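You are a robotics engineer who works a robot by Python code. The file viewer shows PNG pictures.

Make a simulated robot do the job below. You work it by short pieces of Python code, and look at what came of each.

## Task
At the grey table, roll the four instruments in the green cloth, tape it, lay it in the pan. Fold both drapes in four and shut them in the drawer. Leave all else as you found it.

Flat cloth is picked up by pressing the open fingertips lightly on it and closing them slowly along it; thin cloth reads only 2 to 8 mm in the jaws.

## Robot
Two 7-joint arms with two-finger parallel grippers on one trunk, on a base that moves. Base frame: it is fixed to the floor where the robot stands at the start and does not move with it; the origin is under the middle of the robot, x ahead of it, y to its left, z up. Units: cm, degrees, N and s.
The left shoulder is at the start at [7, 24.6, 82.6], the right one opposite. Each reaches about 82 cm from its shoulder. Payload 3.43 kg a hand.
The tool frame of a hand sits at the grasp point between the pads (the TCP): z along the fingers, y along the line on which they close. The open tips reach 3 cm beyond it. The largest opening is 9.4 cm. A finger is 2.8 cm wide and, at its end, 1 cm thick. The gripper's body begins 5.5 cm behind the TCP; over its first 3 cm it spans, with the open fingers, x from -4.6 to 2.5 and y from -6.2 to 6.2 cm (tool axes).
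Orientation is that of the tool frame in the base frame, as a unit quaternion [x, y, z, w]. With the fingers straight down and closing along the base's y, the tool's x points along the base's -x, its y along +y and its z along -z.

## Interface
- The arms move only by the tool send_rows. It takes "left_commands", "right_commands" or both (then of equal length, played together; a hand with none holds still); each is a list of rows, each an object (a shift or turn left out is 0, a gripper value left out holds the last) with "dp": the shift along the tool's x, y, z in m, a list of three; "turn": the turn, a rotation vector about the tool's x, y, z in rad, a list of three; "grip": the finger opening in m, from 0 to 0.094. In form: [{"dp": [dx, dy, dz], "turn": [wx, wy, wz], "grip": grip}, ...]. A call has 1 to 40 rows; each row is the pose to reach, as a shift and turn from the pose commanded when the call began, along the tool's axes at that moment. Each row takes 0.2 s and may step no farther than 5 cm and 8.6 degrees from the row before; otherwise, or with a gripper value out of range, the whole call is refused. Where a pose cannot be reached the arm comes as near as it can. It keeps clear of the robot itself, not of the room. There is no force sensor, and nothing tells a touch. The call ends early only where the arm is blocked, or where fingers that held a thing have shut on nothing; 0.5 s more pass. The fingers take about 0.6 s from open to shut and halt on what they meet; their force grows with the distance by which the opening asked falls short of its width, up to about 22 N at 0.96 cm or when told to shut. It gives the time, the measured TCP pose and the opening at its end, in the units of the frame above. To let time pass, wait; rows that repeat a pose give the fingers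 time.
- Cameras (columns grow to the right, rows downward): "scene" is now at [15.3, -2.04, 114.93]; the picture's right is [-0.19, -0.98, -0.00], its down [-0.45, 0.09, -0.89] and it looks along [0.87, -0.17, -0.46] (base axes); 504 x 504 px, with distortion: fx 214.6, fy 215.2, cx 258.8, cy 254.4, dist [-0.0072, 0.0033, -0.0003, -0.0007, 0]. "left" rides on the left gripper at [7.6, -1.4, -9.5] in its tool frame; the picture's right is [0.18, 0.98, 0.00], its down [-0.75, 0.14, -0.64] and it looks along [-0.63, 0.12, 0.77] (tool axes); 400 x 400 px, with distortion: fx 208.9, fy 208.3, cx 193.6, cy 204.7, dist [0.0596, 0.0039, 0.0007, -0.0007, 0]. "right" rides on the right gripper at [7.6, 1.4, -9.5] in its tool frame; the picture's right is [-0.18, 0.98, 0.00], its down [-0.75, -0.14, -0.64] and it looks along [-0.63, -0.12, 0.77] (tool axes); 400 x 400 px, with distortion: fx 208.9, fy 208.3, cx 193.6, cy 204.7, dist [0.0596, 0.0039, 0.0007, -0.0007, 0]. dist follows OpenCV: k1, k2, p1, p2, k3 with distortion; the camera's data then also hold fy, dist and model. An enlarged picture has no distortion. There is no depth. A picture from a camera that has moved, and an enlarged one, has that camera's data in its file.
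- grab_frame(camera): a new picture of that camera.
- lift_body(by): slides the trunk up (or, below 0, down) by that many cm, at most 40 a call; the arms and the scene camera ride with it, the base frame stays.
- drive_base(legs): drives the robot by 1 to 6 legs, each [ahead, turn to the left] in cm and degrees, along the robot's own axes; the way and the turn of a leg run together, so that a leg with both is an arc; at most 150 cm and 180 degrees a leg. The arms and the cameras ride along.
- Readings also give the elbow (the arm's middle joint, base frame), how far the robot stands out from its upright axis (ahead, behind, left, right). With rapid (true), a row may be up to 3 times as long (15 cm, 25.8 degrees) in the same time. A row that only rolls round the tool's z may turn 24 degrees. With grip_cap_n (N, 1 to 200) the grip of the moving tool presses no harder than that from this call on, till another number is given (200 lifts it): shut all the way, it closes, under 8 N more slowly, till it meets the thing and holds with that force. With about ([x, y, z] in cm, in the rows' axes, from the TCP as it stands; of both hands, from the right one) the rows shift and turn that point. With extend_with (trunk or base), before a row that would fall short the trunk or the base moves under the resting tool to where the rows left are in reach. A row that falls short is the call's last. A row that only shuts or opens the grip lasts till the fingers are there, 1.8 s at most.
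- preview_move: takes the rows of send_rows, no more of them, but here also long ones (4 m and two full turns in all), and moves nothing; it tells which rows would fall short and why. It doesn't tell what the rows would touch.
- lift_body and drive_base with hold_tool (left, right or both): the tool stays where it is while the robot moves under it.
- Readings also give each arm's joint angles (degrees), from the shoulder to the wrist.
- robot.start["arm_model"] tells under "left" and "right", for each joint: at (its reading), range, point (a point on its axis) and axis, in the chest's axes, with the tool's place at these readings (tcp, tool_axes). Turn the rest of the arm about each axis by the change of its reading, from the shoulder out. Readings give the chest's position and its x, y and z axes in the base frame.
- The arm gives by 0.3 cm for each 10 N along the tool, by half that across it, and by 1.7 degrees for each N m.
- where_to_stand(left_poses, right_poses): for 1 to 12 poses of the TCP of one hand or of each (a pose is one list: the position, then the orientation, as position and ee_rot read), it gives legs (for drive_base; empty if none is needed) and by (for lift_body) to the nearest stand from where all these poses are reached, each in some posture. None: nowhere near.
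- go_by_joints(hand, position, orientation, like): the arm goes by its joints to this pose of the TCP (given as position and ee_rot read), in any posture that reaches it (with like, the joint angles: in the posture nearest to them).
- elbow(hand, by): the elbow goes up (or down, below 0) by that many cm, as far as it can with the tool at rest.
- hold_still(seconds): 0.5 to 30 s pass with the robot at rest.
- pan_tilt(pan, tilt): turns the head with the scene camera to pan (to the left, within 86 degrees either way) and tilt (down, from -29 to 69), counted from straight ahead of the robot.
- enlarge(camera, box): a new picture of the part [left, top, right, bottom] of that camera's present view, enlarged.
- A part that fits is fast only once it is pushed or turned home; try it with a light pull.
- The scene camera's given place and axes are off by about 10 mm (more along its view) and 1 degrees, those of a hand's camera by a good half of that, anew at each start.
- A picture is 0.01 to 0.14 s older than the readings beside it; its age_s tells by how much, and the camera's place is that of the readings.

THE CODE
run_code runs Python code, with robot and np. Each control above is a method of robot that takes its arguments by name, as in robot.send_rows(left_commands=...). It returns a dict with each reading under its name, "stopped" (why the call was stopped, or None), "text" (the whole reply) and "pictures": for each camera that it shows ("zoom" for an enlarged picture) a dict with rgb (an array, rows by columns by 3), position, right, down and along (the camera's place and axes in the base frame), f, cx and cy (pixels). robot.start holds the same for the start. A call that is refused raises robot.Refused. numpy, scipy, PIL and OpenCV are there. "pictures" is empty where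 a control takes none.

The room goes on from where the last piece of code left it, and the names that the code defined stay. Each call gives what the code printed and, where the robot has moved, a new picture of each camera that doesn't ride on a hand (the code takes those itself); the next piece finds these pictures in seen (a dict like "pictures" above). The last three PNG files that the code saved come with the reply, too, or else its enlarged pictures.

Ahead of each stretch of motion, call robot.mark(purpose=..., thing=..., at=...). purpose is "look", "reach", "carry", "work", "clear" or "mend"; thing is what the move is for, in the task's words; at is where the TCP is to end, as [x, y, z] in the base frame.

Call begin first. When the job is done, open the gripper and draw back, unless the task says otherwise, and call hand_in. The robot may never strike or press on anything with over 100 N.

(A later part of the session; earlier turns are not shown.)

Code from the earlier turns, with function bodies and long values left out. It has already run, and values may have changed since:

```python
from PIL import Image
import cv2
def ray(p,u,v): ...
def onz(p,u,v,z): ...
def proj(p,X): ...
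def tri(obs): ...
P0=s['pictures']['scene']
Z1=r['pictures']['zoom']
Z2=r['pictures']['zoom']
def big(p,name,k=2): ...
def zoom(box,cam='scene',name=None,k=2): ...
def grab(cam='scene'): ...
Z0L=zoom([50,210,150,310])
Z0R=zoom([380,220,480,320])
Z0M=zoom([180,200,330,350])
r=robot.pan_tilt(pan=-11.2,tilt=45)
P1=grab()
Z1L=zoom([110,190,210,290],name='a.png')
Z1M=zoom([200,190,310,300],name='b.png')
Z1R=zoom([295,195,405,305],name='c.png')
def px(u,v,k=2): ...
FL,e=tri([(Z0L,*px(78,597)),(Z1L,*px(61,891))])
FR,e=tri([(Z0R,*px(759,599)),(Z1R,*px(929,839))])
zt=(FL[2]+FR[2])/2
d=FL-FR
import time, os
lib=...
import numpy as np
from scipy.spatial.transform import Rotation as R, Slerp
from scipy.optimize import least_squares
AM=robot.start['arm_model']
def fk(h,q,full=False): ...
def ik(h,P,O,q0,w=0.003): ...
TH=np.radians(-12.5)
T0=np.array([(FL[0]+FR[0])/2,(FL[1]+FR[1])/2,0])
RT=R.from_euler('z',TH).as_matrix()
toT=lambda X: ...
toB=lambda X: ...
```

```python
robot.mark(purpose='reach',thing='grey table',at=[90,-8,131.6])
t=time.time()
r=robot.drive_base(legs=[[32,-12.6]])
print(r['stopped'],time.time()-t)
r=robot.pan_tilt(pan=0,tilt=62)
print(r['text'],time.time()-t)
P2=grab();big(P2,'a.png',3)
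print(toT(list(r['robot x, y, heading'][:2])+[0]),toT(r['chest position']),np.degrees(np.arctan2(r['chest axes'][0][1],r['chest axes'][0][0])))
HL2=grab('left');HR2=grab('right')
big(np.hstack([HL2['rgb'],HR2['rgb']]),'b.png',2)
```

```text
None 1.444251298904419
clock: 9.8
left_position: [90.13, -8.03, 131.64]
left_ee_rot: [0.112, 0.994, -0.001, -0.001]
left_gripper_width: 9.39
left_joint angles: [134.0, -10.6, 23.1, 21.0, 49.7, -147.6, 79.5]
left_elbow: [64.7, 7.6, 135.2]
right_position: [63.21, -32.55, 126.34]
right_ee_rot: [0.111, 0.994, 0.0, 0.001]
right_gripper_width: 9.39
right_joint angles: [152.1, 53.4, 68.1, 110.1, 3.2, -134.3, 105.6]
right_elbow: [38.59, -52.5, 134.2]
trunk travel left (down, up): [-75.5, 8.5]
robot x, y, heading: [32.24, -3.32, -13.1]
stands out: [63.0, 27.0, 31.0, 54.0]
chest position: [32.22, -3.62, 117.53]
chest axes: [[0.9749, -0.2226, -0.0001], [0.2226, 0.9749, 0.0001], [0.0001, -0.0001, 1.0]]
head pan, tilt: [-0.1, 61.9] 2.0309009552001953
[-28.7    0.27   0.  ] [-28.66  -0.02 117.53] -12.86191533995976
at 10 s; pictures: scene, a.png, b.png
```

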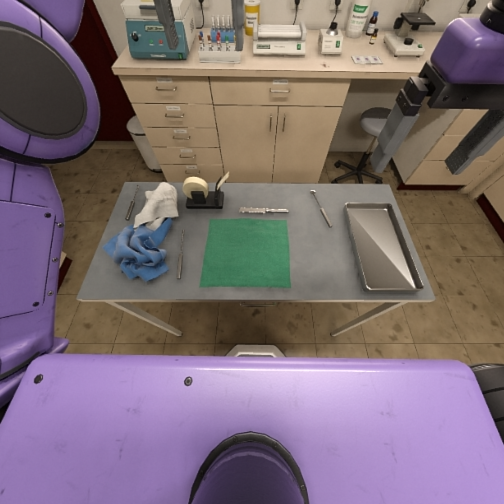

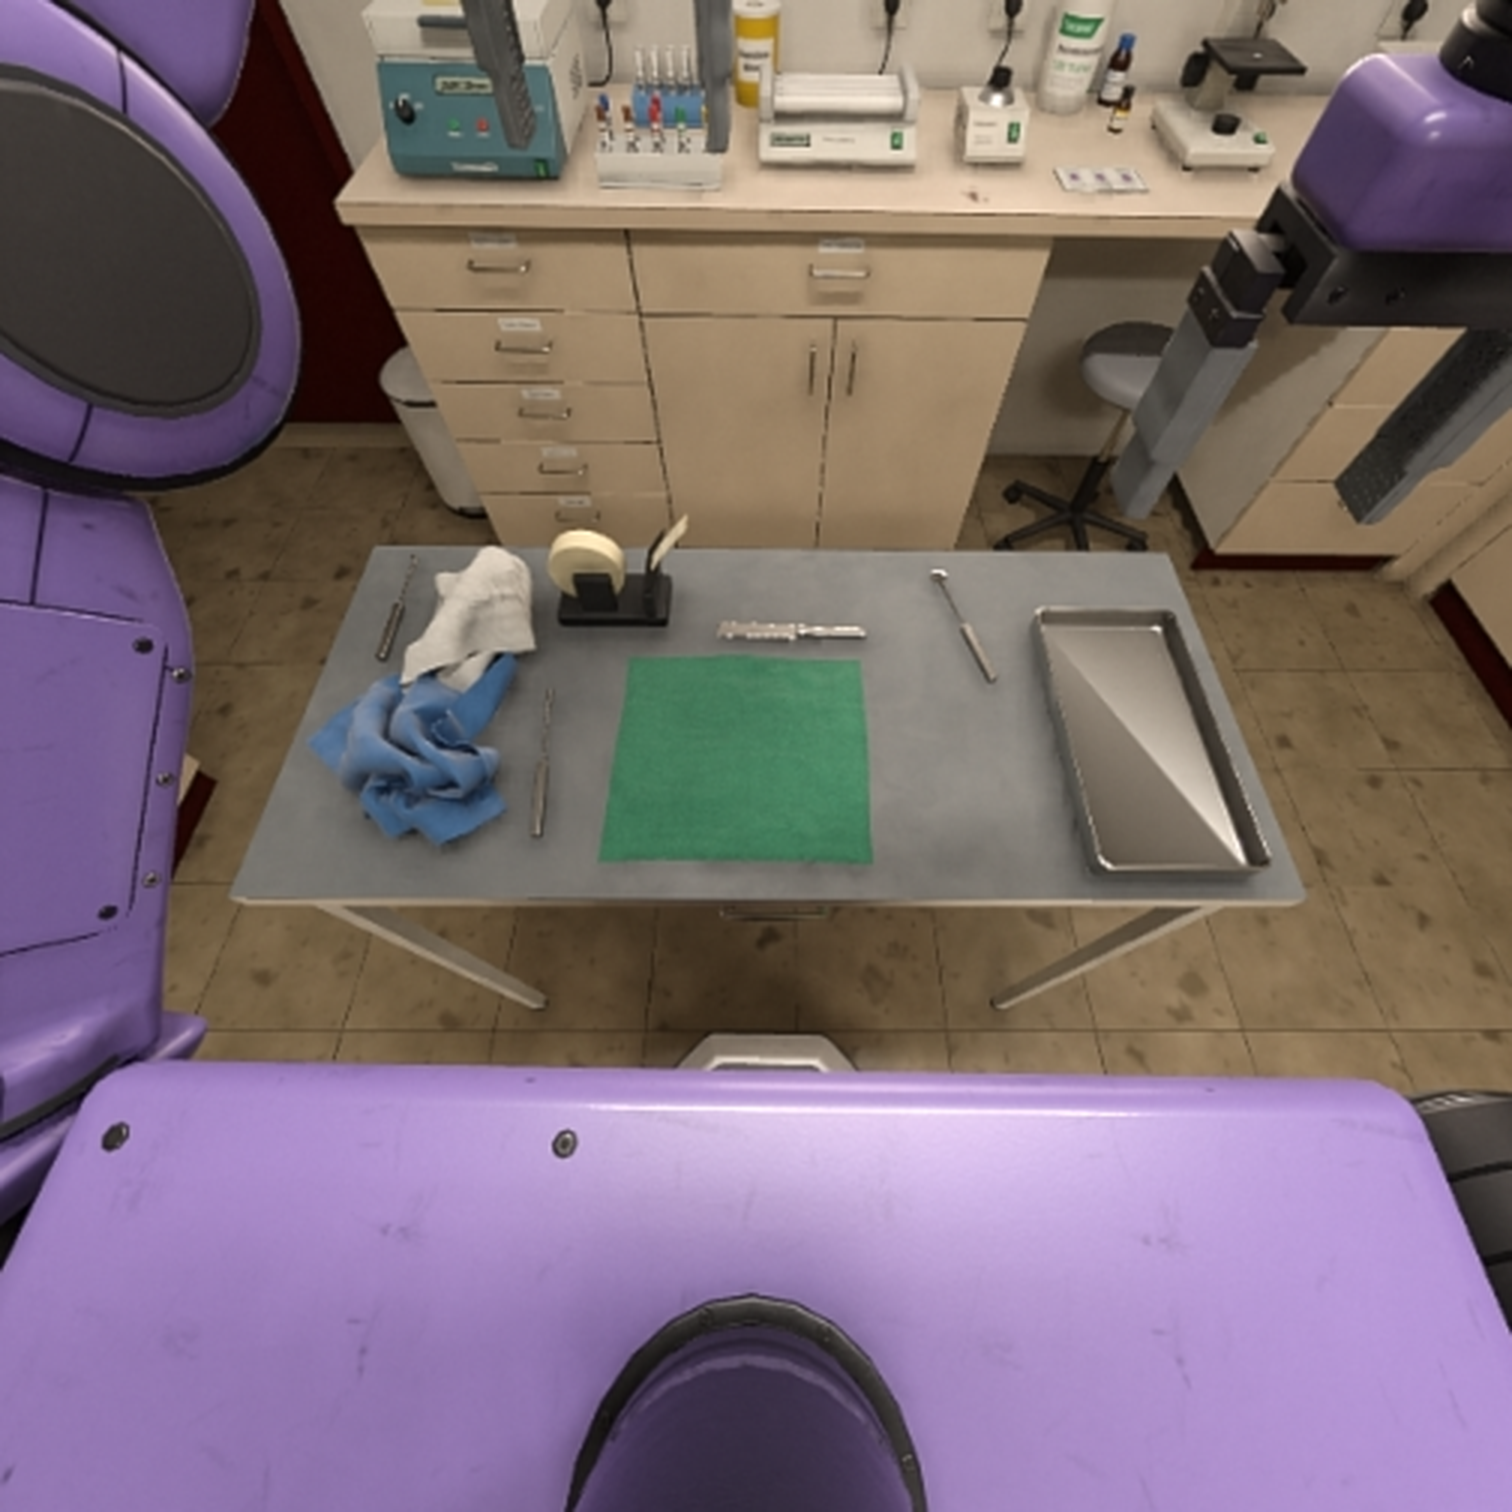

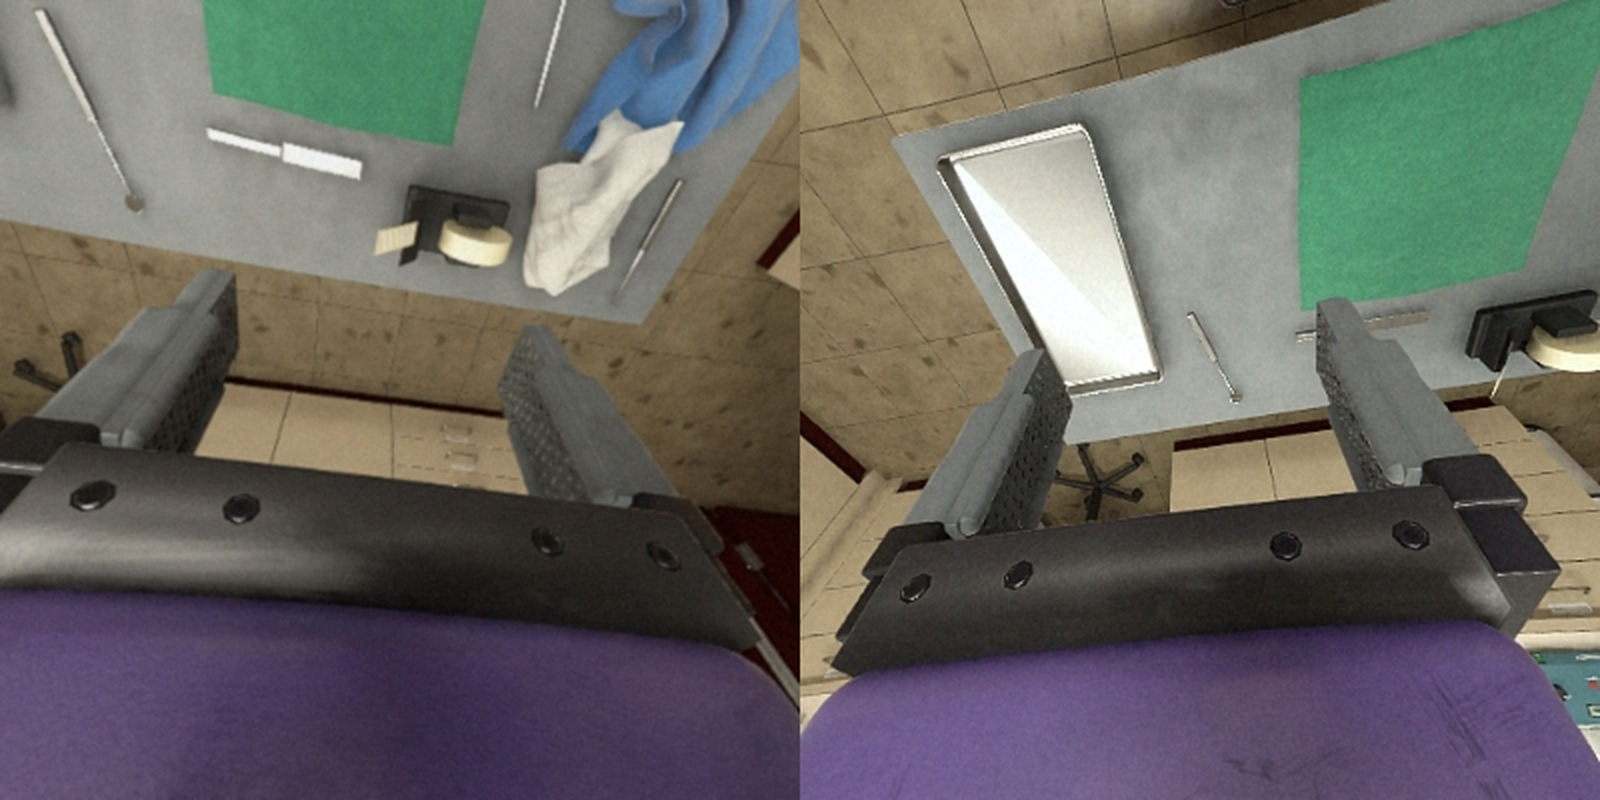

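```python
from PIL import ImageDraw
def crop_at(cam,u,v,half=42):
    W=504 if cam=='scene' else 400
    u=min(max(u,half),W-half);v=min(max(v,half),W-half)
    z=zoom([round(u-half),round(v-half),round(u+half),round(v+half)],cam);z['cam']=cam;return z
def mosaic(items,name,S=250,cols=4,rad=31):
    # items: (label,pic,(u,v)); each tile shows +-rad px about (u,v) with a tick grid of 10 px
    rows=(len(items)+cols-1)//cols;im=Image.new('RGB',(S*cols,S*rows));k=S/(2*rad)
    for i,(lab,p,(u,v)) in enumerate(items):
        M=np.array([[k,0,S/2-k*u],[0,k,S/2-k*v]])
        t=Image.fromarray(cv2.warpAffine(p['rgb'],M,(S,S),flags=cv2.INTER_CUBIC));d=ImageDraw.Draw(t)
        c=S//2
        for a,b in(((c-22,c),(c-8,c)),((c+8,c),(c+22,c)),((c,c-22),(c,c-8)),((c,c+8),(c,c+22))):d.line([a,b],fill=(255,0,0))
        d.point((c,c),fill=(255,0,0));d.text((3,3),lab,fill=(255,255,0));d.rectangle([0,0,S-1,S-1],outline=(0,0,0))
        im.paste(t,(S*(i%cols),S*(i//cols)))
    im.save(name)
def transfer(p,u,v,z):
    o,d=ray(p,u,v);return proj(z,o+d*50)[0]
OBS=[]
for lab,(u,v) in dict(FL=(232,895),FR=(1304,900),BL=(374,547),BR=(1167,554),g1=(599,860),g2=(874,863),g3=(860,661),g4=(630,658)).items():
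    u,v=px(u,v,3);z=crop_at('scene',u,v);OBS.append([lab,z,transfer(P2,u,v,z)])
for lab,(u,v) in dict(BL=(640,324),g3=(212,92),g4=(453,147)).items():
    u,v=px(u,v,2);z=crop_at('left',u,v,33);OBS.append([lab,z,transfer(HL2,u,v,z)])
for lab,(u,v) in dict(FR=(91,138),BR=(265,443),g2=(500,77),g3=(502,311),g4=(724,269)).items():
    u,v=px(u,v,2);z=crop_at('right',u,v,33);OBS.append([lab,z,transfer(HR2,u,v,z)])
mosaic([(f'{i} {o[0]}',o[1],o[2]) for i,o in enumerate(OBS)],'a.png')
O2=[['FL',Z0L,px(78,597)],['FR',Z0R,px(759,599)],['g4',Z2,px(515,633)],['g1',Z1,px(936,755)],['BL',Z1,px(452,277)],['FL',Z1L,px(61,891)],['FR',Z1R,px(929,839)],['BL',Z1L,px(507,198)],['BR',Z1R,px(574,186)],['g1',Z1M,px(99,765)],['g2',Z1M,px(748,783)],['g3',Z1M,px(728,407)],['g4',Z1M,px(196,391)]]
for o in O2:o[1]['cam']='scene'
O2+= [[l,Z0M,transfer(P0,*px(u,v,3),Z0M)] for l,u,v in (('g2',873,801),('g3',854,704))];Z0M['cam']='scene'
mosaic([(f'{i} {o[0]}',o[1],o[2]) for i,o in enumerate(O2)],'b.png')
```

```text
at 10 s; pictures: a.png, b.png
```

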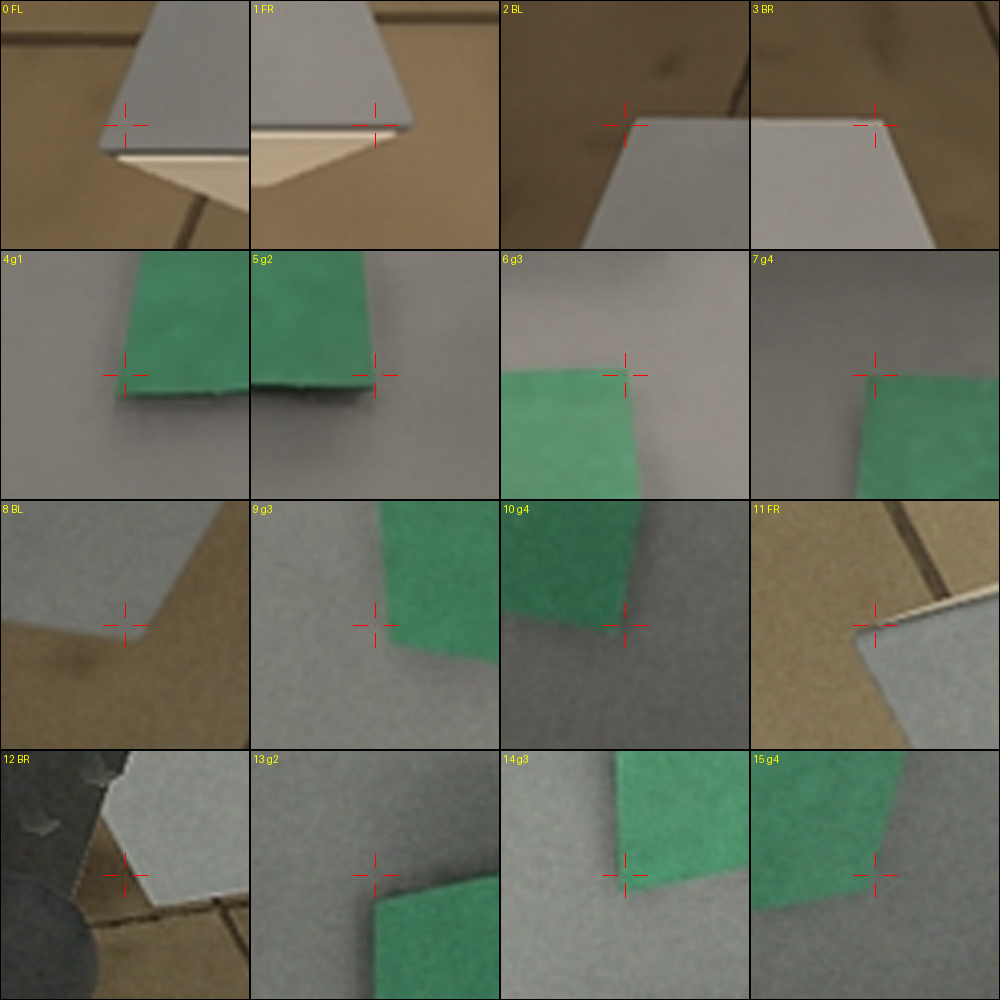

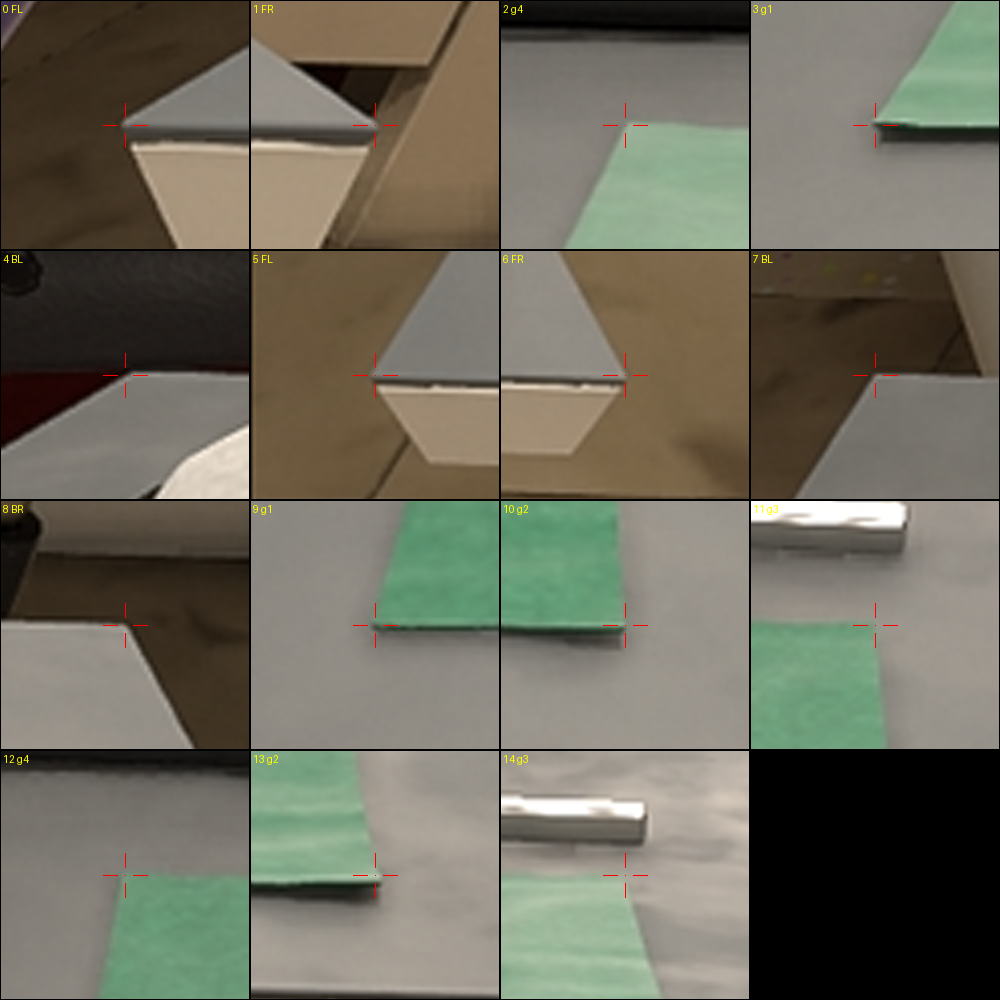

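```python
k=250/62
for o,d in zip(OBS,[(-27,23),(39,-1),(11,-8),(9,-5),(-9,21),(1,12),(4,-7),(-8,0),(15,19),(15,20),(-7,9),(-22,13),(30,31),(1,27),(-6,16),(-5,14)]): o[2]=np.array(o[2])+np.array(d)/k
for o,d in zip(O2,[(-3,0),(3,1),(0,-2),(-2,-2),(6,-4),(-4,2),(1,3),(0,-1),(1,-1),(-1,1),(0,2),(0,-1),(-3,-2),(6,6),(0,-1)]): o[2]=np.array(o[2])+np.array(d)/k
ALL=OBS+O2
CAL={'scene':np.zeros(6),'left':np.zeros(6),'right':np.zeros(6)}
def fix(p,cal=None):
    # corrected copy of picture p (raw pose kept under 'raw')
    c=(cal or CAL)[p['cam']];raw=p.get('raw') or {k:np.array(p[k],float) for k in('position','right','down','along')}
    A=np.stack([raw['right'],raw['down'],raw['along']],1);B=A@R.from_rotvec(np.radians(c[3:])).as_matrix()
    q=dict(p);q.update(raw=raw,position=raw['position']+A@c[:3],right=B[:,0],down=B[:,1],along=B[:,2]);return q
def bundle(ALL,verbose=True):
    names=sorted({o[0] for o in ALL});X0=[tri([(fix(o[1]),*o[2]) for o in ALL if o[0]==n])[0] for n in names]
    def f(x):
        cal={'scene':x[:6],'left':x[6:12],'right':x[12:18]};X=dict(zip(names,x[18:].reshape(-1,3)));res=[]
        for n,p,uv in ALL:
            o,d=ray(fix(p,cal),*uv);v=X[n]-o;res+=list(np.cross(d,v)/(0.03+0.0007*np.linalg.norm(v)))
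        res+=list(x[:6]/[.5,.5,.9,.6,.6,.6])+list(x[6:12]/[.3,.3,.5,.4,.4,.4])+list(x[12:18]/[.3,.3,.5,.4,.4,.4])
        zs=np.array([X[n][2] for n in('FL','FR','BL','BR')]);res+=list((zs-zs.mean())/.02)
        return np.array(res)
    s=least_squares(f,np.r_[CAL['scene'],CAL['left'],CAL['right'],np.ravel(X0)])
    C=np.linalg.inv(s.jac.T@s.jac);sd=np.sqrt(np.diag(C))
    CAL.update(scene=s.x[:6],left=s.x[6:12],right=s.x[12:18]);X=dict(zip(names,s.x[18:].reshape(-1,3)))
    if verbose:
        print(CAL,'\nsd',sd[:18],'rms',np.sqrt(np.mean(s.fun**2)))
        for i,n in enumerate(names):print(n,X[n],sd[18+3*i:21+3*i])
        print(np.linalg.norm(s.fun[:3*len(ALL)].reshape(-1,3),axis=1))
    return X
X=bundle(ALL)
for a,b in(('FL','FR'),('BL','BR'),('BL','FL'),('BR','FR')):
    d=X[a]-X[b];print(a,b,np.linalg.norm(d),np.degrees(np.arctan2(d[1],d[0])))
```

```text
{'scene': array([ 0.53,  1.01,  1.25,  0.6 ,  0.24, -1.08]), 'left': array([ 0.06,  0.1 , -0.16, -0.11,  0.02,  0.14]), 'right': array([ 0.04, -0.12, -0.73, -0.06, -0.22,  0.21])} 
sd [0.26 0.17 0.27 0.09 0.12 0.1  0.25 0.25 0.25 0.26 0.22 0.22 0.24 0.22 0.22 0.21 0.18 0.16] rms 0.4043505666658072
BL [114.6   28.44  85.02] [0.27 0.38 0.13]
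BR [ 93.92 -68.76  85.02] [0.24 0.36 0.13]
FL [70.93 37.75 85.02] [0.18 0.37 0.13]
FR [ 50.29 -59.64  85.02] [0.19 0.32 0.13]
g1 [67.33  4.58 85.38] [0.17 0.28 0.15]
g2 [ 61.82 -20.66  85.56] [0.15 0.25 0.14]
g3 [ 85.2  -25.92  85.36] [0.15 0.26 0.16]
g4 [90.73 -0.65 85.26] [0.15 0.28 0.15]
[0.34 0.37 0.59 0.3  0.28 0.19 0.26 0.36 0.03 0.19 0.23 0.31 0.52 0.16 0.18 0.21 0.29 0.29 0.3  0.34 0.32 0.38 0.31 0.4  0.48 0.59 0.31 0.61 0.33
 0.33 0.5 ]
FL FR 99.55440231192311 78.03471702019621
BL BR 99.3714625239351 77.99018493139936
BL FL 44.65154704985968 -12.041069371047428
BR FR 44.57444557480358 -11.80601171733374
at 10 s; pictures: none, as the robot has not moved
```

```python
TH=np.radians(-12.0);T0=np.r_[(X['FL'][:2]+X['FR'][:2])/2,0];RT=R.from_euler('z',TH).as_matrix();ZT=85.0
# table coords: a (depth), b (left), h (height above the top)
def toT(P): return (np.array(P,float)-T0)@RT-[0,0,ZT]
def toB(p): return (np.array(p,float)+[0,0,ZT])@RT.T+T0
def grab(cam='scene'):
    p=robot.grab_frame(camera=cam)['pictures'][cam];p['cam']=cam;return fix(p)
def zoom(box,cam='scene',name=None,k=2):
    z=robot.enlarge(camera=cam,box=[int(round(b)) for b in box])['pictures']['zoom'];z['cam']=cam;z=fix(z)
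    if name: big(z,name,k)
    return z
def onh(p,u,v,h=0): return toT(onz(p,u,v,ZT+h))
def projT(p,pts): return proj(p,toB(pts))
def triT(obs):
    X,e=tri(obs);return toT(X),e
def zoomT(c,rad,cam='scene',name=None,k=2):
    p=grab(cam);u,v=projT(p,[c])[0];d=(toB(c)-p['position'])@p['along'];half=max(rad*p['f']/d,20);W=p['rgb'].shape[0]
    half=min(half,W/2);u=min(max(u,half),W-half);v=min(max(v,half),W-half)
    return zoom([u-half,v-half,u+half,v+half],cam,name,k)
def ortho(a0,a1,b0,b1,h=0.3,name='a.png',cam='scene',ppc=None,pics=None,grid=5,marks=()):
    ppc=ppc or min(1300/(b1-b0),1000/(a1-a0));W=int((b1-b0)*ppc);H=int((a1-a0)*ppc)
    bb,aa=np.meshgrid(b1-(np.arange(W)+.5)/ppc,a1-(np.arange(H)+.5)/ppc)
    PB=toB(np.stack([aa.ravel(),bb.ravel(),np.full(aa.size,h)],1))
    def pr(p):
        Xc=PB-p['position'];z=Xc@p['along'];x=Xc@p['right']/z;y=Xc@p['down']/z
        if 'dist' in p:
            k1,k2,p1,p2,k3=p['dist'];r2=x*x+y*y;s=1+k1*r2+k2*r2*r2;x,y=x*s+2*p1*x*y+p2*(r2+2*x*x),y*s+p1*(r2+2*y*y)+2*p2*x*y
        u=x*p['f']+p['cx'];v=y*p.get('fy',p['f'])+p['cy'];u[z<=0]=-9;return u.reshape(H,W).astype('f4'),v.reshape(H,W).astype('f4')
    if pics is None:
        p=grab(cam);u,v=pr(p);N=p['rgb'].shape[0];u0,u1,v0,v1=max(u.min(),0),min(u.max(),N),max(v.min(),0),min(v.max(),N);pics=[p]
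        S=110
        nu=int(np.ceil((u1-u0)/(S-8)));nv=int(np.ceil((v1-v0)/(S-8)))
        for i in range(nu):
            for j in range(nv):
                cu=np.clip(u0+(i+.5)*(u1-u0)/nu,S/2,N-S/2);cv=np.clip(v0+(j+.5)*(v1-v0)/nv,S/2,N-S/2)
                pics.append(zoom([cu-S/2,cv-S/2,cu+S/2,cv+S/2],cam))
    out=np.zeros((H,W,3),'u1')
    for p in pics:
        u,v=pr(p);N=p['rgb'].shape[0];m=(u>=0)&(v>=0)&(u<=N-1)&(v<=N-1);out[m]=cv2.remap(p['rgb'],u,v,cv2.INTER_CUBIC)[m]
    im=Image.fromarray(out);d=ImageDraw.Draw(im)
    if grid:
        for a in np.arange(np.ceil(a0/grid)*grid,a1+.01,grid):
            d.text((2,(a1-a)*ppc-5),f'a{a:g}',fill=(255,255,0))
            for b in np.arange(np.ceil(b0/grid)*grid,b1+.01,grid):
                x,y=(b1-b)*ppc,(a1-a)*ppc;d.line([x-3,y,x+3,y],fill=(255,0,0));d.line([x,y-3,x,y+3],fill=(255,0,0))
        for b in np.arange(np.ceil(b0/grid)*grid,b1+.01,grid):d.text(((b1-b)*ppc-8,H-12),f'b{b:g}',fill=(255,255,0))
    for m in marks:
        x,y=(b1-m[1])*ppc,(a1-m[0])*ppc;d.ellipse([x-4,y-4,x+4,y+4],outline=(255,0,255))
    if name: im.save(name);print(f'{name}: a={a1}-y/{ppc:.2f}, b={b1}-x/{ppc:.2f}')
    return pics,out
PIC2,_=ortho(-2,48,12,52,h=0.9,name='a.png',ppc=22)
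PIC2b,_=ortho(0,45,-32,22,h=0.9,name='b.png',ppc=24)
ZTp=zoomT([36,12,9],8,name='c.png')
```

```text
a.png: a=48-y/22.00, b=52-x/22.00
b.png: a=45-y/24.00, b=22-x/24.00
at 10 s; pictures: a.png, b.png, c.png
```

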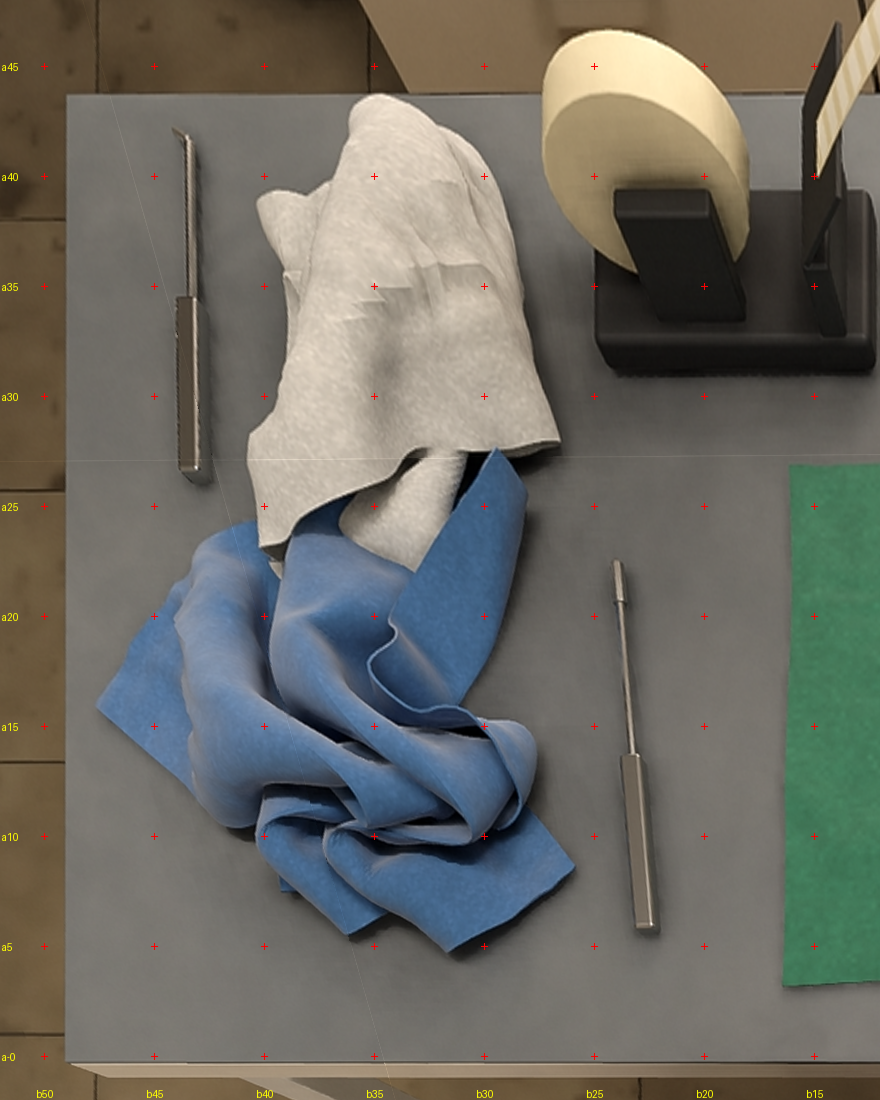

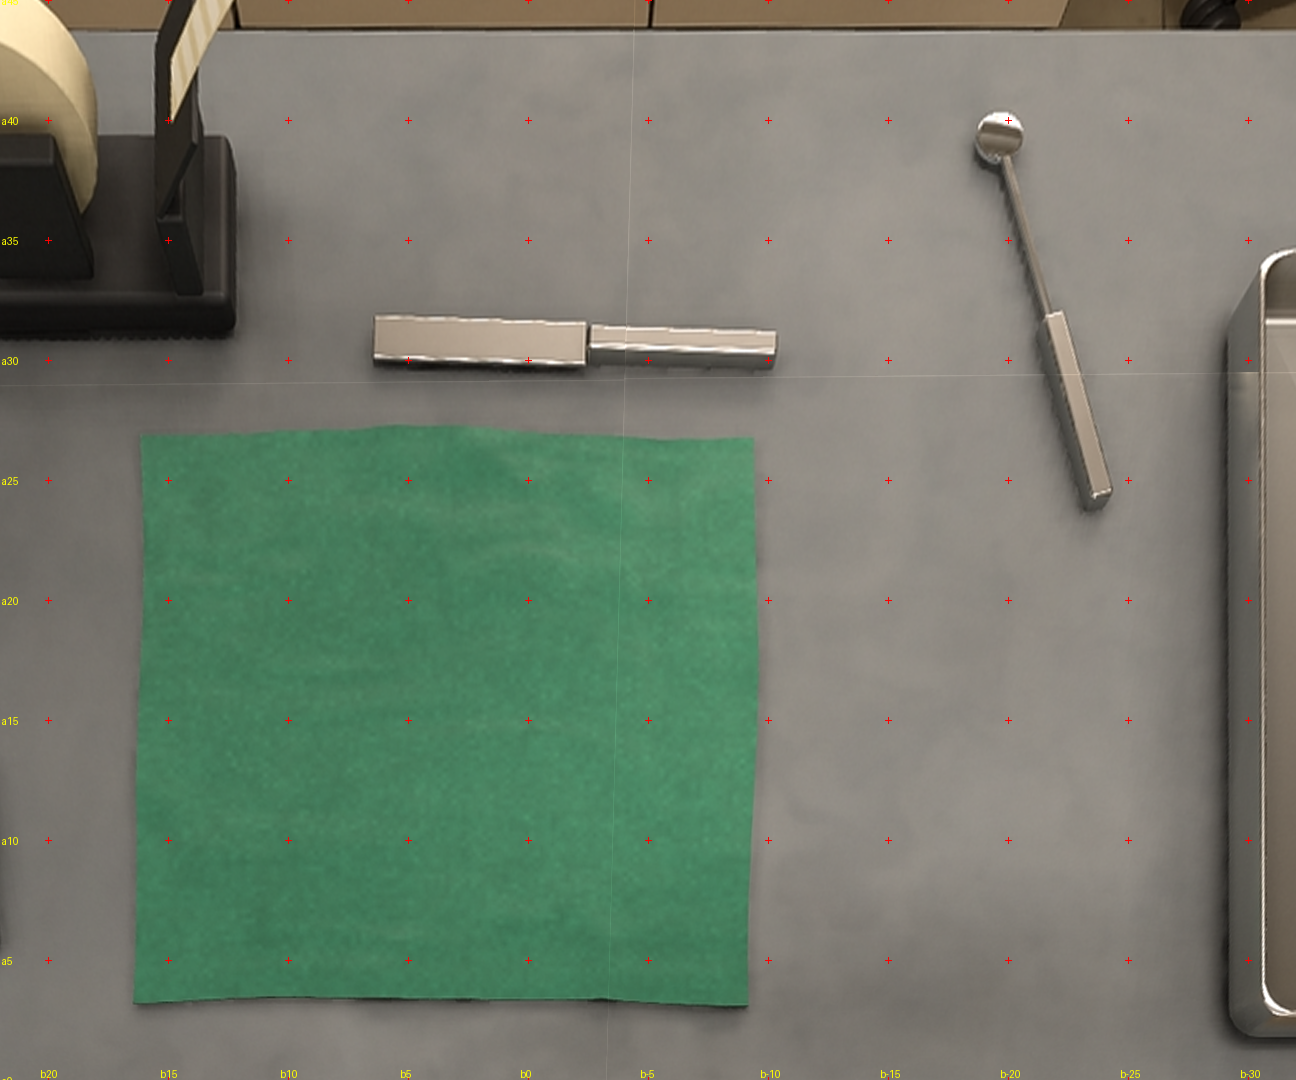

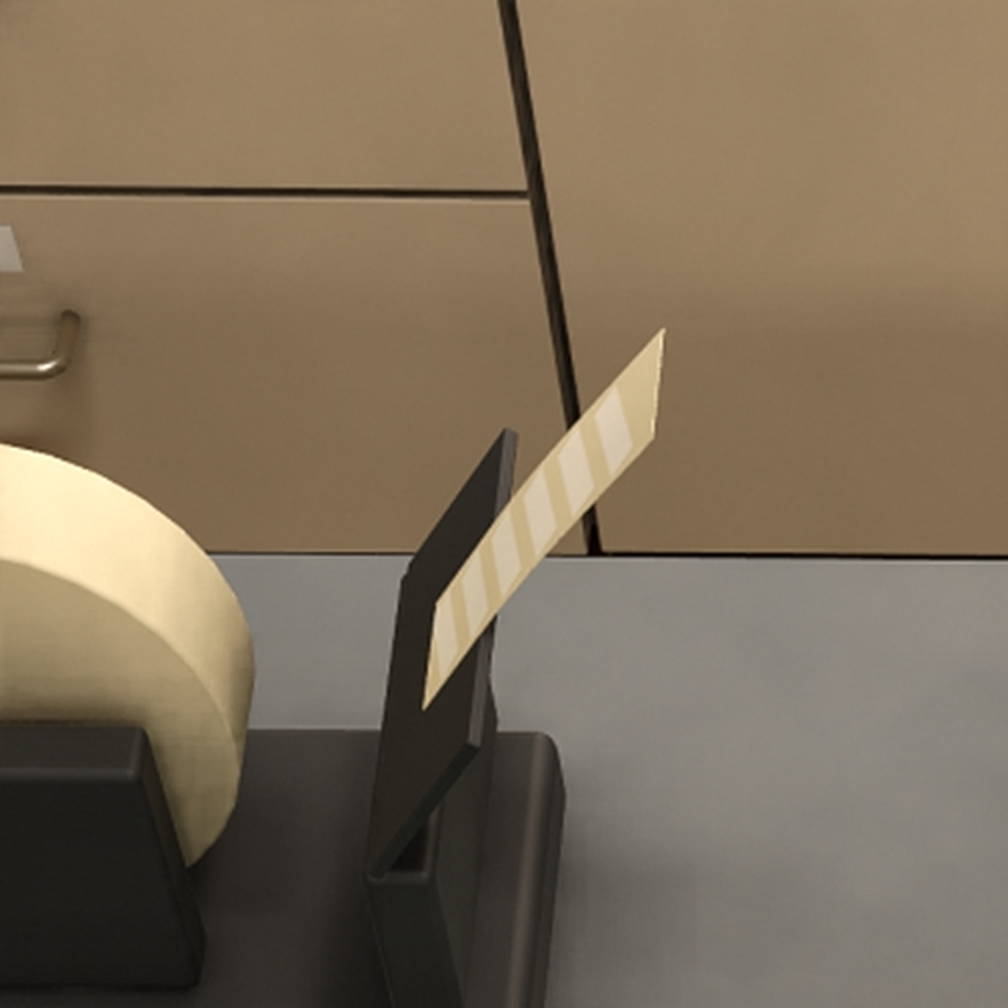

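```python
ZTl=zoomT([35,12,8],7,'left',name='a.png')
ZTr=zoomT([35,12,8],7,'right',name='b.png')
ZCl=zoomT([31,-2,0],11,'left',name='c.png')
```

```text
at 10 s; pictures: a.png, b.png, c.png
```

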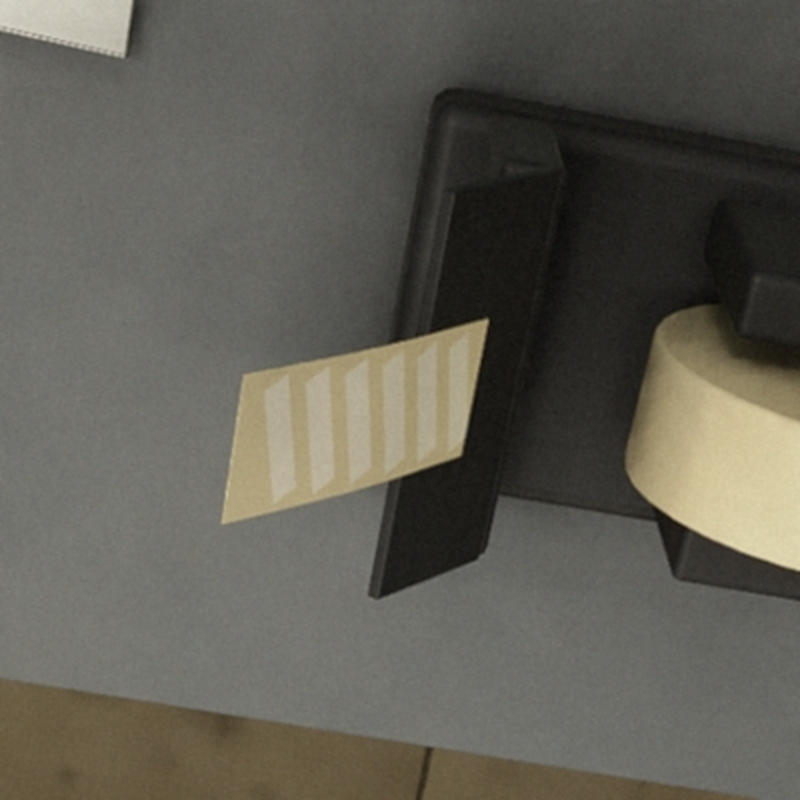

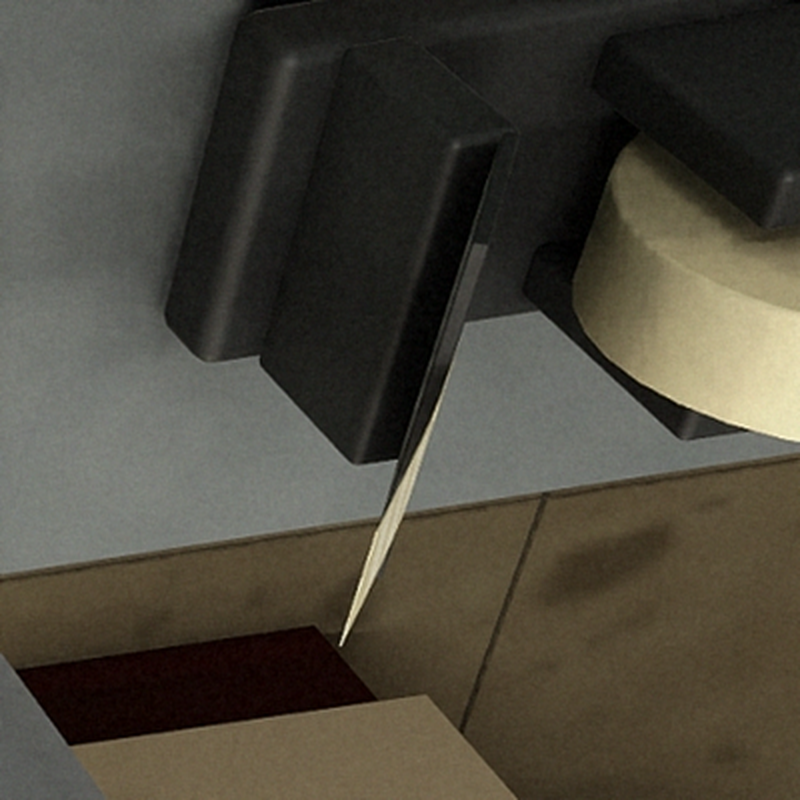

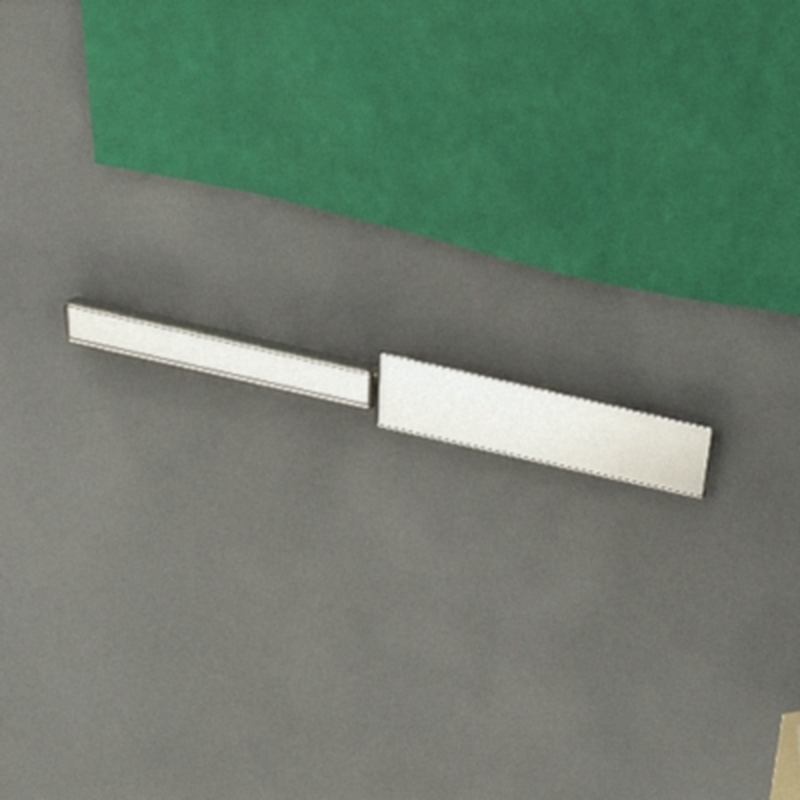

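```python
TP={}
for n,a,b in(('tipN',(654,436),(244,375)),('tipF',(665,327),(221,524)),('rootN',(423,709),(489,318)),('rootF',(436,603),(462,456)),('bladeN',(470,741),(455,190)),('bladeF',(506,429),(379,596))):
    TP[n],e=triT([(ZTp,*px(*a)),(ZTl,*px(*b))]);print(n,TP[n],e)
print(np.linalg.norm(TP['tipN']-TP['rootN']),np.linalg.norm(TP['tipN']-TP['tipF']))
def pix_ortho(a,b,h): return projT(P2f,[[a,b,h]])[0]
P2['cam']='scene';P2f=fix(P2)
print('chisel handle end top',triT([(P2f,*pix_ortho(45-331/24,22-776/24,.9)),(ZCl,*px(68,340))]))
print('blade end',triT([(P2f,*pix_ortho(45-316/24,22-374/24,.9)),(ZCl,*px(702,497))]))
lib='''
R0=np.array([[-1,0,0],[0,1,0],[0,0,-1.]])
def ori(yaw=0,la=0,lb=0):
    # fingers down, turned by yaw about the vertical; then the hand leans by lb toward +b (left), then by la toward +a (away)
    return R.from_euler('y',la,degrees=True).as_matrix()@R.from_euler('x',-lb,degrees=True).as_matrix()@R.from_euler('z',yaw,degrees=True).as_matrix()@R0
ST={};CMD={};GR={'left':9.4,'right':9.4};LOG=[]
def upd(r,sync=False):
    ST.update({k:v for k,v in r.items() if k not in('pictures','text')})
    if sync:
        for h in('left','right'): CMD[h]=meas(h)
def meas(h): return toT(ST[h+'_position']),RT.T@R.from_quat(ST[h+'_ee_rot']).as_matrix()
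def tip(h,m=True):
    p,O=meas(h) if m else CMD[h];return p+3*O[:,2]
def W(p,O,g=None,n=None,v=None):
    # waypoint given by the fingertip point p (3 cm beyond the TCP); n rows or v cm a row
    return dict(p=np.array(p,float),O=O,g=g,n=n,v=v)
def seg_n(p0,O0,w,vdef=3.6,wdef=7.):
    if w['n']: return w['n']
    dr=R.from_matrix(O0.T@w['O']).magnitude()*57.3
    return max(1,int(np.ceil(max(np.linalg.norm(w['p']-p0)/(w['v'] or vdef),dr/wdef,np.linalg.norm(w['p']-3*w['O'][:,2]-p0+3*O0[:,2])/4.6))))
def path(h,wps,start=None):
    p0,O0,g0=start or (tip(h,False),CMD[h][1],GR[h]);out=[]
    for w in wps:
        w=dict(w)
        if w['O'] is None: w['O']=O0
        if w['p'].ndim==0: w['p']=p0
        n=seg_n(p0,O0,w);rv=R.from_matrix(O0.T@w['O']).as_rotvec();g1=g0 if w['g'] is None else w['g']
        for i in range(1,n+1):
            s=i/n;out.append((p0+(w['p']-p0)*s,O0@R.from_rotvec(rv*s).as_matrix(),g0+(g1-g0)*s))
        p0,O0,g0=w['p'],w['O'],g1
    return out
def H(n=1,g=None): return dict(p=np.array(0.),O=None,g=g,n=n,v=None)
def rows_of(h,seq):
    p0,O0=CMD[h];out=[];gl=GR[h]
    for p,O,g in seq:
        row=dict(dp=[float(x) for x in O0.T@(p-3*O[:,2]-p0)/100],turn=[float(x) for x in R.from_matrix(O0.T@O).as_rotvec()])
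        if abs(g-gl)>1e-6: row['grip']=float(np.clip(g/100,0,0.094));gl=g
        out.append(row)
    return out
def pad(L,Rr):
    n=max(len(L or []),len(Rr or []))
    return [s+[s[-1]]*(n-len(s)) if s else None for s in(L,Rr)]
def show():
    for h in('left','right'):
        print(f"{h[0].upper()} tip {tip(h)} err {tip(h)-tip(h,False)} rot {R.from_matrix(meas(h)[1].T@CMD[h][1]).magnitude()*57.3:.1f} grip {ST[h+'_gripper_width']} q {ST[h+'_joint angles']} el {toT(ST[h+'_elbow']).round()}")
    print('t',ST['clock'],'chest',toT(ST['chest position']))
def play(L=None,Rr=None,quiet=False,**kw):
    L,Rr=pad(L,Rr);n=len(L or Rr);m=int(np.ceil(n/np.ceil(n/40)))
    for i in range(0,n,m):
        a={h+'_commands':rows_of(h,s[i:i+m]) for h,s in(('left',L),('right',Rr)) if s}
        r=robot.send_rows(**a,**kw);upd(r);LOG.append(r['text'])
        for h,s in(('left',L),('right',Rr)):
            if s:
                p,O,g=s[i:i+m][-1];CMD[h]=(p-3*O[:,2],O);GR[h]=g
        extra=[l for l in r['text'].splitlines() if l.split(':')[0] not in r]
        if extra: print('NOTE',extra)
        if r['stopped']:
            print('STOPPED',r['stopped']);upd(r,True);show();raise RuntimeError('stopped')
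    if not quiet: show()
    return r
def go(L=None,Rr=None,**kw): return play(path('left',L) if L else None,path('right',Rr) if Rr else None,**kw)
def prev(L=None,Rr=None,raw=False):
    if not raw: L,Rr=(path('left',L) if L else None),(path('right',Rr) if Rr else None)
    L,Rr=pad(L,Rr);n=len(L or Rr);idx=np.unique(np.linspace(0,n-1,min(n,40)).round().astype(int))
    a={h+'_commands':rows_of(h,[s[i] for i in idx]) for h,s in(('left',L),('right',Rr)) if s}
    r=robot.preview_move(**a);print(n,'rows:',r['text']);return r
def mark(purpose,thing,p,O=None):
    robot.mark(purpose=purpose,thing=thing,at=[round(float(x),1) for x in toB(np.array(p,float)-3*(O if O is not None else R0)[:,2])])
def ikT(h,p,O,q0=None,chest=None):
    A=np.array(ST['chest axes']).T;c=np.array(ST['chest position']) if chest is None else toB(chest)
    q,e=ik(h,A.T@(toB(np.array(p)-3*O[:,2])-c),A.T@RT@O,np.array(ST[h+'_joint angles'] if q0 is None else q0))
    return q,e,toT(A@fk(h,q,True)[2][3]+c)
'''
exec(lib);upd(r,True);show()
```

```text
tipN [33.75  9.04 12.47] [0.04, 0.04]
tipF [36.14  9.03 12.43] [0.04, 0.04]
rootN [33.74 13.32  6.96] [0.03, 0.03]
rootF [36.17 13.35  6.87] [0.03, 0.03]
bladeN [31.43 12.15  8.58] [0.04, 0.04]
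bladeF [38.34 12.18  8.52] [0.04, 0.04]
6.982435887930493 2.397507392355249
chisel handle end top (array([ 31.02, -10.3 ,   1.12]), [0.0, 0.0])
blade end (array([31.97,  6.4 ,  0.74]), [0.03, 0.03])
L tip [28.26  8.98 43.64] err [0. 0. 0.] rot 0.0 grip 9.39 q [134.0, -10.6, 23.1, 21.0, 49.7, -147.6, 79.5] el [ 0. 19. 50.]
R tip [  7.04 -20.6   38.34] err [0. 0. 0.] rot 0.0 grip 9.39 q [152.1, 53.4, 68.1, 110.1, 3.2, -134.3, 105.6] el [-13. -45.  49.]
t 9.8 chest [-29.29   1.26  32.53]
at 10 s; pictures: none, as the robot has not moved
```

```python
La=[W([11.2,23.1,14],ori(4),g=2.8),W([11.2,23.1,4],ori(4))]
Ra=[W([30.9,-4.3,14],ori(88.5),g=2.8),W([30.9,-4.3,4],ori(88.5))]
prev(La,Ra)
for h,p,O in(('left',[11.2,23.1,.2],ori(4)),('left',[32,43.5,.2],ori(0)),('right',[30.9,-4.3,.2],ori(88.5)),('right',[29.5,-22.5,.2],ori(15)),('right',[35,10,11.3],ori(0,0,-38))):
    print(h,p,ikT(h,p,O))
for h,b,y in(('left',9,-90),('right',-2.5,90)):
    for a,la in((25.5,0),(17,30),(17,0),(14,-55),(10,30),(8,-55),(4,0)):
        print(h,a,la,ikT(h,[a,b,.3],ori(y,la),q0=[60,50,60,80,0,-130,100] if h=='right' else [60,50,60,80,0,-130,100]))
```

```text
16 rows: every row is in reach
left [11.2, 23.1, 0.2] (array([141.03,   1.05,   4.29, 123.86,  -6.56, -20.41,  23.86]), np.float64(0.007403280020012401), array([-1.43, 25.79, 53.19]))
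left [32, 43.5, 0.2] (array([111.59,  23.18,   2.19,  56.97,   4.15, -63.07,   4.68]), np.float64(0.006701155312946074), array([ 4.11, 36.69, 39.59]))
right [30.9, -4.3, 0.2] (array([ 89.77,   8.21,  69.73,  56.43, -53.31, -86.84, -17.46]), np.float64(0.006219802242049196), array([  6.35, -25.28,  31.39]))
right [29.5, -22.5, 0.2] (array([ 96.72,  34.88,  61.68,  74.95, -54.6 , -80.55,  43.39]), np.float64(0.003244648353233839), array([  2.34, -38.26,  34.09]))
right [35, 10, 11.3] (array([ 93.1 ,  -1.54,  70.02,  36.49, -16.8 , -72.45,  43.51]), np.float64(0.007184309009122301), array([  6.26, -20.34,  33.09]))
left 25.5 0 (array([  77.22,   25.57,   90.89,   81.13,  -69.56, -100.78,   -1.93]), np.float64(0.003593903537895844), array([ 4.94, 35.2 , 26.52]))
left 17 30 (array([  64.11,   19.48,  107.38,   71.03,  -38.6 , -139.47,   16.14]), np.float64(0.0034821928894637976), array([ 3.96, 32.38, 21.  ]))
left 17 0 (array([  70.61,   34.15,   95.29,  103.04,  -72.91, -106.77,   13.24]), np.float64(0.003662270109461988), array([ 2.53, 39.22, 24.29]))
left 14 -55 (array([  95.45,   21.23,   45.01,  131.24, -129.5 , -108.31,   77.91]), np.float64(0.005807776910662554), array([ 6.01, 33.89, 33.08]))
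left 10 30 (array([  55.17,   26.73,  112.29,   91.37,  -38.64, -141.72,   29.13]), np.float64(0.0030897799475060133), array([ 1.11, 36.  , 17.99]))
left 8 -55 (array([  92.18,   16.31,   43.64,  137.54, -121.01, -124.33,   92.48]), np.float64(0.005834097554255841), array([ 6.58, 31.52, 31.47]))
left 4 0 (array([  63.01,   41.13,   95.12,  128.85,  -76.61, -113.18,   34.3 ]), np.float64(0.004226597049598495), array([-0.4 , 42.28, 21.99]))
right 25.5 0 (array([ 79.02,  15.87,  88.44,  73.8 , -68.36, -99.47,  -1.65]), np.float64(0.0036400349212136742), array([  5.37, -28.95,  27.  ]))
right 17 30 (array([  68.32,   10.41,  101.69,   62.78,  -39.13, -134.12,   12.36]), np.float64(0.003843692741491004), array([  4.46, -26.25,  22.38]))
right 17 0 (array([  71.94,   24.48,   93.87,   96.68,  -72.66, -107.03,   15.12]), np.float64(0.0034173663609393307), array([  3.46, -33.16,  24.18]))
right 14 -55 (array([  92.23,   13.47,   50.63,  125.14, -124.46, -109.94,   76.52]), np.float64(0.005006836805579248), array([  6.  , -28.41,  31.77]))
right 10 30 (array([  58.43,   18.01,  108.58,   84.67,  -40.48, -138.7 ,   28.11]), np.float64(0.0029534859785352143), array([  1.92, -30.11,  18.47]))
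right 8 -55 (array([  88.52,    9.71,   50.05,  131.34, -116.38, -125.7 ,   89.9 ]), np.float64(0.004979589592743475), array([  6.14, -26.54,  29.89]))
right 4 0 (array([  62.72,   30.3 ,   95.23,  122.48,  -75.51, -116.69,   38.2 ]), np.float64(0.0037608202247683387), array([  0.81, -35.88,  20.64]))
at 10 s; pictures: scene
```

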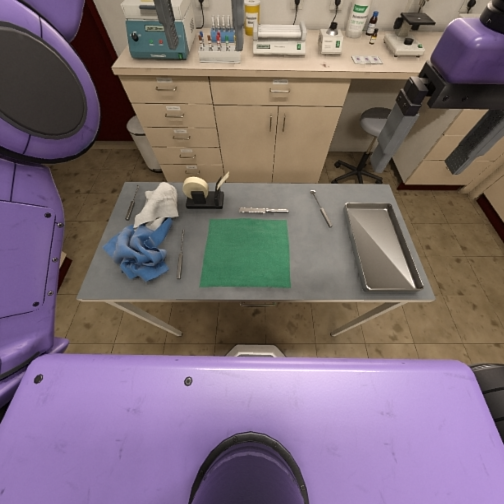

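```python
mark('reach','instruments (probe and chisel)',[11.2,23.1,4])
go(La,Ra)
HL3=grab('left');HR3=grab('right')
def draw(p,pts,k=2,col=(255,0,0)):
    im=Image.fromarray(p['rgb']).resize((int(p['rgb'].shape[1]*k),int(p['rgb'].shape[0]*k)),Image.LANCZOS);d=ImageDraw.Draw(im)
    if len(pts):
        for u,v in projT(p,pts):
            u,v=(u+.5)*k-.5,(v+.5)*k-.5;d.ellipse([u-3,v-3,u+3,v+3],outline=col)
    return np.array(im)
def hands(pl=(),pr=(),name='b.png'):
    l,r=grab('left'),grab('right');Image.fromarray(np.hstack([draw(l,pl),draw(r,pr)])).save(name);return l,r
def pads(h):
    p,O=meas(h);g=ST[h+'_gripper_width']/2;return [p+O@np.array([x,y,3]) for x in(-1.4,1.4) for y in(-g,g)]
hands([[5.9,22.7,1],[13.7,23.3,1],[22.6,23.9,.7]]+pads('left'),[[30.95,-2.6,1],[30.73,-10.3,1]]+pads('right'));
```

```text
L tip [11.23 23.16  3.96] err [ 0.03  0.06 -0.04] rot 0.2 grip 2.79 q [148.5, 1.2, 4.4, 126.0, -2.3, -26.4, 22.9] el [-4. 26. 56.]
R tip [30.94 -4.34  3.96] err [ 0.04 -0.04 -0.04] rot 0.4 grip 2.77 q [81.5, 11.4, 92.6, 59.2, -64.9, -104.7, -8.2] el [  6. -27.  28.]
t 13.5 chest [-29.26   1.29  32.52]
at 14 s; pictures: scene, b.png
```

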